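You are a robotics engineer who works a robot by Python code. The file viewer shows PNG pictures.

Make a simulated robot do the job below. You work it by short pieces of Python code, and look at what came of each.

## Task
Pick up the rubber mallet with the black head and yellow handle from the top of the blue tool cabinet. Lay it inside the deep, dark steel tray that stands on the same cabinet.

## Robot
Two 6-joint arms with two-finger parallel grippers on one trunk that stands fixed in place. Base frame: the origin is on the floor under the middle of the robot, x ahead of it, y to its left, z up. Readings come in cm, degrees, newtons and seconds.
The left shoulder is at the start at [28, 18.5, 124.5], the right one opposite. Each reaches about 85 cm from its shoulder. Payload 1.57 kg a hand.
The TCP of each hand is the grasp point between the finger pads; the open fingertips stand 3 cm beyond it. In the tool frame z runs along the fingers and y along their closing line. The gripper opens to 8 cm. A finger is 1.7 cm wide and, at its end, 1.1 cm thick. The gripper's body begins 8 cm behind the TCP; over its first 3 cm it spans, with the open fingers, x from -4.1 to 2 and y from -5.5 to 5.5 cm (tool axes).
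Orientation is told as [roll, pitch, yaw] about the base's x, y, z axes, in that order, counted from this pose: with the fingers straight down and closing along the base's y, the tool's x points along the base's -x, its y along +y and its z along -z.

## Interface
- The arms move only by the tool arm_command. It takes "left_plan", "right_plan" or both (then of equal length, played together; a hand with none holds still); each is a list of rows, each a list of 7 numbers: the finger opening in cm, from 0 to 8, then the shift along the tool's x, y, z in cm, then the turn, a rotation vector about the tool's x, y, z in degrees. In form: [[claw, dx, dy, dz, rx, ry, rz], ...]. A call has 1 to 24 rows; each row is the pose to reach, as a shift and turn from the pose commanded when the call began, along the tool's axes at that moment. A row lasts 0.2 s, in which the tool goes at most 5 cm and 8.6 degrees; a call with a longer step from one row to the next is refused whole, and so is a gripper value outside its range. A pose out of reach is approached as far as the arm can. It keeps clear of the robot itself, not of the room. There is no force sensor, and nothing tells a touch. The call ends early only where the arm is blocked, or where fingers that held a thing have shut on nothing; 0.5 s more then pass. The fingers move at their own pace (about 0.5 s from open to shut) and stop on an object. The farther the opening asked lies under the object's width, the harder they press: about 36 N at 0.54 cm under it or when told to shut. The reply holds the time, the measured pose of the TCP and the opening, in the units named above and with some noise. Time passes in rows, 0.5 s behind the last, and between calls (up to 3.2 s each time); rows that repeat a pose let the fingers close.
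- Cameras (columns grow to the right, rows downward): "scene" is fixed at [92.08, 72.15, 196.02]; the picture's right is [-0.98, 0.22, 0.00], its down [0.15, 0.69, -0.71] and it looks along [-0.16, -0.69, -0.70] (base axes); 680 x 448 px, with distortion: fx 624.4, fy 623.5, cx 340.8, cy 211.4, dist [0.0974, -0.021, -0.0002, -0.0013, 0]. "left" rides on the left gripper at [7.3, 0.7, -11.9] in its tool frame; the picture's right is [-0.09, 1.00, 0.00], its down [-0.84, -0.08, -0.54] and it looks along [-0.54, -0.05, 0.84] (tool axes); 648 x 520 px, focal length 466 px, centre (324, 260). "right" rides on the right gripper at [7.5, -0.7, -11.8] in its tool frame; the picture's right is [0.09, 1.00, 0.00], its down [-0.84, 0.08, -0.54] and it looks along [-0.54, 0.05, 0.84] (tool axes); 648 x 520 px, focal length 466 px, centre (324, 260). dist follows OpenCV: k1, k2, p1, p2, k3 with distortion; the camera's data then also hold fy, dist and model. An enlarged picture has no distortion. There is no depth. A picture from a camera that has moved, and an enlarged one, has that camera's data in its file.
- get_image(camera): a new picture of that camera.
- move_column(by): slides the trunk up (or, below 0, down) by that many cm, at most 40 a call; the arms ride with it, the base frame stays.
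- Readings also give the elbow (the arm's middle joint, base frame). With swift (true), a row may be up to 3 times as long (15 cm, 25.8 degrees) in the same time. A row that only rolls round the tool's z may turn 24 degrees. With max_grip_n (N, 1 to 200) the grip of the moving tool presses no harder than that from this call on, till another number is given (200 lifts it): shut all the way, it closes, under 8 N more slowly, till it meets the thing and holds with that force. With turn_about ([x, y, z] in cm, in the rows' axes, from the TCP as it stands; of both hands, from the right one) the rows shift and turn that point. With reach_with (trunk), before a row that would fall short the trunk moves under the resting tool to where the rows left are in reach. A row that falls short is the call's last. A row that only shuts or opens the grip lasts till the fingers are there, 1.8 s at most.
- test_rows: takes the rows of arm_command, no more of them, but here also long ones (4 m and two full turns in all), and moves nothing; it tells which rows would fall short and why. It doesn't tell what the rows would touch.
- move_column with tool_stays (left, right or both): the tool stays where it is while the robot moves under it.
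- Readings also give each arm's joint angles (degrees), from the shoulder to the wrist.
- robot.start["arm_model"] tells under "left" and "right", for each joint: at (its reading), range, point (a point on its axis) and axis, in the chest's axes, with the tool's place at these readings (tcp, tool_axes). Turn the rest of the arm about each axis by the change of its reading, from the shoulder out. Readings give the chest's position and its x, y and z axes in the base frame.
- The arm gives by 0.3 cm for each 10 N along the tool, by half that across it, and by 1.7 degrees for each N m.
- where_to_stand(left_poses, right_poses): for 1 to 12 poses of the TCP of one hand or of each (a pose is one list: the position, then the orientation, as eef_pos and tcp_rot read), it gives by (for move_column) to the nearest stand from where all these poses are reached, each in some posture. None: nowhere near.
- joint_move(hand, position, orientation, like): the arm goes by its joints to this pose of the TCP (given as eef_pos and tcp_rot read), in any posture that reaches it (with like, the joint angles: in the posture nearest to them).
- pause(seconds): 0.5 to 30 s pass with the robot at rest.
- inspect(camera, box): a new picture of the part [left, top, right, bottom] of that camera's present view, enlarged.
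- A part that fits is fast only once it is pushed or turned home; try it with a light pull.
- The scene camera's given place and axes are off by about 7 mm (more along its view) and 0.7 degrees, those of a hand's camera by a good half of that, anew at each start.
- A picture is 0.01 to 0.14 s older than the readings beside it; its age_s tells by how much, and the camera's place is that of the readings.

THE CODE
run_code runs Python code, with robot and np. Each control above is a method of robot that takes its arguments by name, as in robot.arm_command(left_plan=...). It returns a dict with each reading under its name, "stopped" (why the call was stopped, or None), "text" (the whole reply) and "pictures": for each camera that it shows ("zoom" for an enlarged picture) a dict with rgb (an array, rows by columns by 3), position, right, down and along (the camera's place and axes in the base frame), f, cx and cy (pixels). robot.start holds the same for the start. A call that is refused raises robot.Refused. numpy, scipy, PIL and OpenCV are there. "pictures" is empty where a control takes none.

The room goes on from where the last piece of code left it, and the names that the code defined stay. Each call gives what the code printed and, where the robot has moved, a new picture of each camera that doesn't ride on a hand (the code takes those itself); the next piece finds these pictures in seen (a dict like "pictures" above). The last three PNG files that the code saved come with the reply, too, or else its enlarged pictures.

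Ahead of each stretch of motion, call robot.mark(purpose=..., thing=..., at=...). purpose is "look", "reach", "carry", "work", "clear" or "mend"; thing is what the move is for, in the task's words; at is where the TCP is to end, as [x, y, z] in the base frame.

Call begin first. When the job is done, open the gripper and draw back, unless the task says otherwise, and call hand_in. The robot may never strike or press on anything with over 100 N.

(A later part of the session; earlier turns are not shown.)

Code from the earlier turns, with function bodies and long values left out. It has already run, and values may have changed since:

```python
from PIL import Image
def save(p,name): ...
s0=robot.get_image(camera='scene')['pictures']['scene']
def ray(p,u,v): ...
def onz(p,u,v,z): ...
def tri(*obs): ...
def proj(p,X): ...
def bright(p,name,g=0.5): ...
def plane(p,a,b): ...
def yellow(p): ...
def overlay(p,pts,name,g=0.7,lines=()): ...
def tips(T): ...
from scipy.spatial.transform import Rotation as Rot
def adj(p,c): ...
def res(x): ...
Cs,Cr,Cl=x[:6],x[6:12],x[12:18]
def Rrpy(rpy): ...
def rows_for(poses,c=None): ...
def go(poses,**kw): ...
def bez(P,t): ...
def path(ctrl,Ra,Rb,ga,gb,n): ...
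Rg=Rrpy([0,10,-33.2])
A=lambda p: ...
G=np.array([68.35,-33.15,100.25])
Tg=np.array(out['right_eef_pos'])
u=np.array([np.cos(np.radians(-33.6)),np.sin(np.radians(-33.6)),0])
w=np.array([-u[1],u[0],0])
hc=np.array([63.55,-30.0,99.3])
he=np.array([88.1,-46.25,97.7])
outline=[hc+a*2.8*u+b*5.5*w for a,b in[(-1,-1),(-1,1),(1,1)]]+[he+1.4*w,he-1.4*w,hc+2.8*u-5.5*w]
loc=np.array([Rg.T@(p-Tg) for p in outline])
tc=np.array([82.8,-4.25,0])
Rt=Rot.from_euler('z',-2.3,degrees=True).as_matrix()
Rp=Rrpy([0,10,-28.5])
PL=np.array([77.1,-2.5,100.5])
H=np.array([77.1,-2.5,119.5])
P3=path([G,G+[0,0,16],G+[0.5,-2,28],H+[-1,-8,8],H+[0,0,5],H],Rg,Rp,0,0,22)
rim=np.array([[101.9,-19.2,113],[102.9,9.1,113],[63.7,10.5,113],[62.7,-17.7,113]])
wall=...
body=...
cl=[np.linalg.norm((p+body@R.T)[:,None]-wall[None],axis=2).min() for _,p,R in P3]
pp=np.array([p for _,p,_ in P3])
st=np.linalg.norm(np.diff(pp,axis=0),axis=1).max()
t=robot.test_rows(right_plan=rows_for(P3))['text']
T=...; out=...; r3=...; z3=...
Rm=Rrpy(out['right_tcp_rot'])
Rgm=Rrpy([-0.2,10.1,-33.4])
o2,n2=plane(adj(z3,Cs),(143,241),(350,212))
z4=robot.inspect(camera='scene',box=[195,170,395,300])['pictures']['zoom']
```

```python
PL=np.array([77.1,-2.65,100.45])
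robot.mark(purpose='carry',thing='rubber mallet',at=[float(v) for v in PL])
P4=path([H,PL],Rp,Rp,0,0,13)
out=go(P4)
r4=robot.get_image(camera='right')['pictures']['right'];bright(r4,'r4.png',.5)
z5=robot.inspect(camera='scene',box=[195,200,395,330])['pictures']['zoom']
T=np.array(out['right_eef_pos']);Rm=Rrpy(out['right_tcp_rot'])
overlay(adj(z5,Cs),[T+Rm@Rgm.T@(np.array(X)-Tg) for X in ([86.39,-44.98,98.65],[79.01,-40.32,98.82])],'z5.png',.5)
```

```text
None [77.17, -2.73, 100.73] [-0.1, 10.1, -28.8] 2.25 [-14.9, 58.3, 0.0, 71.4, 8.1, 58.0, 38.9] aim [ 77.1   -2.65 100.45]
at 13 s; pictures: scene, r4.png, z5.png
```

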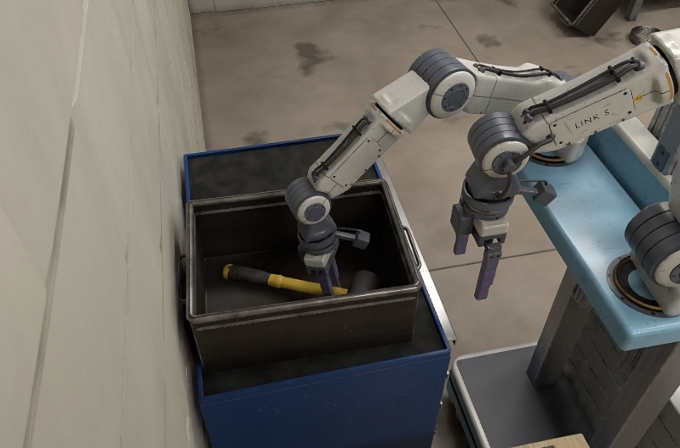

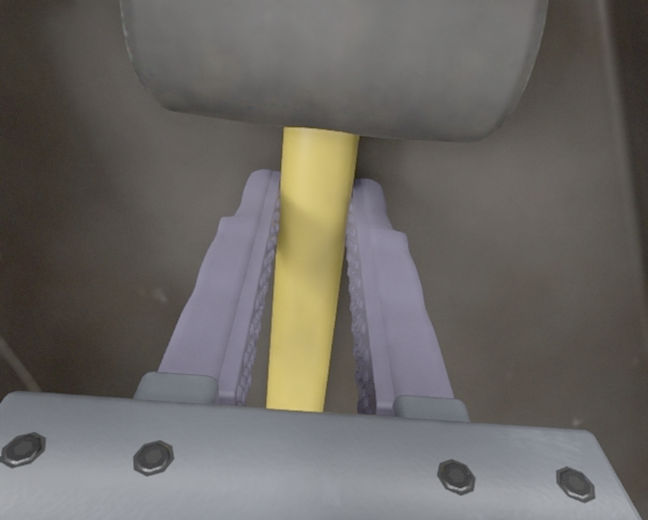

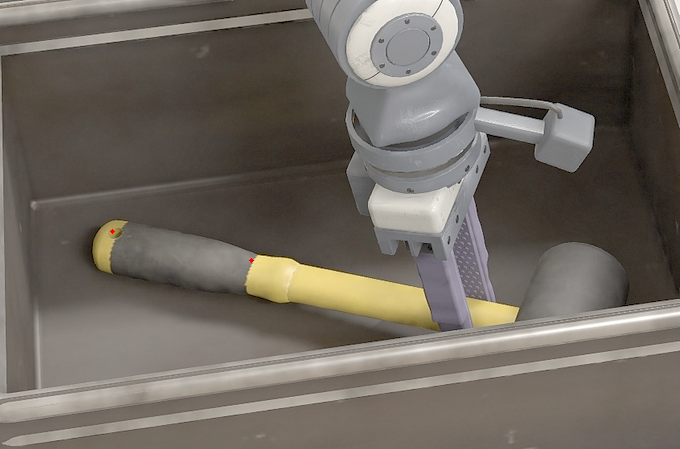

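```python
E=np.array([74.5,-5.5,125.0])
robot.mark(purpose='clear',thing='rubber mallet',at=[float(v) for v in E])
S=PL+[0,0,0.2]
P5=[(6,PL,Rp)]+path([PL,PL+[0,0,14],E-[-1,-1,4],E],Rp,Rp,6,8,11)
out=go(P5)
r5=robot.get_image(camera='right')['pictures']['right'];bright(r5,'r5.png',.6)
z6=robot.inspect(camera='scene',box=[165,150,445,370])['pictures']['zoom'];bright(z6,'z6.png',.6)
s1=robot.get_image(camera='scene')['pictures']['scene']
Image.fromarray(np.clip(np.abs(s1['rgb'].astype(int)-s0['rgb'].astype(int))*3,0,255).astype(np.uint8)).save('diff.png')
```

```text
None [74.53, -5.57, 124.94] [0.1, 10.2, -28.4] 7.98 [-12.4, 35.3, 0.0, 65.7, 6.7, 86.7, 39.9] aim [ 74.5  -5.5 125. ]
at 16 s; pictures: scene, r5.png, z6.png, diff.png
```

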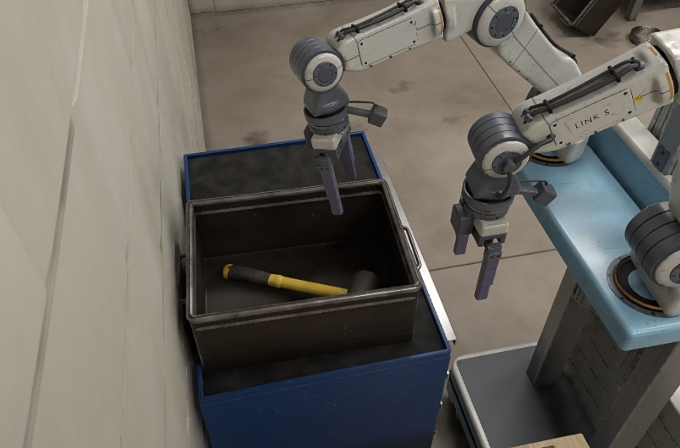

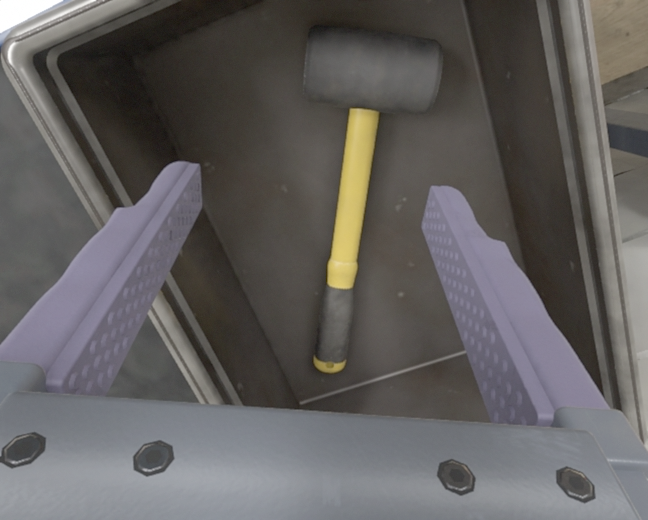

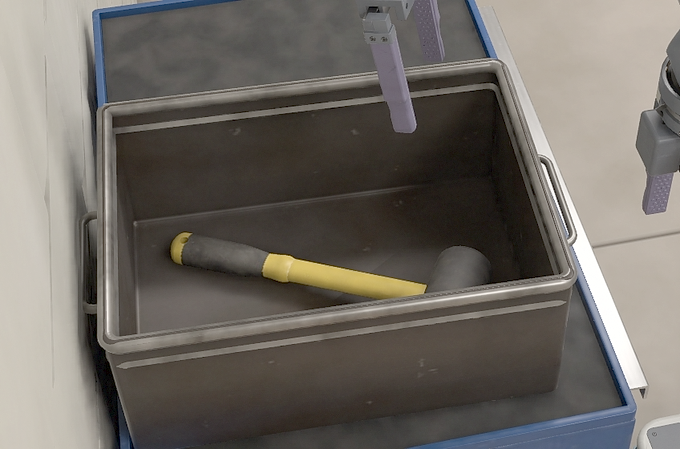

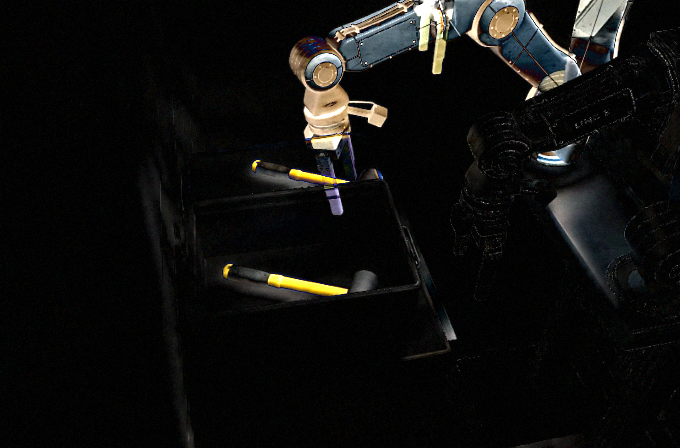

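Request:
hand_in()

```text
Handed in.
```

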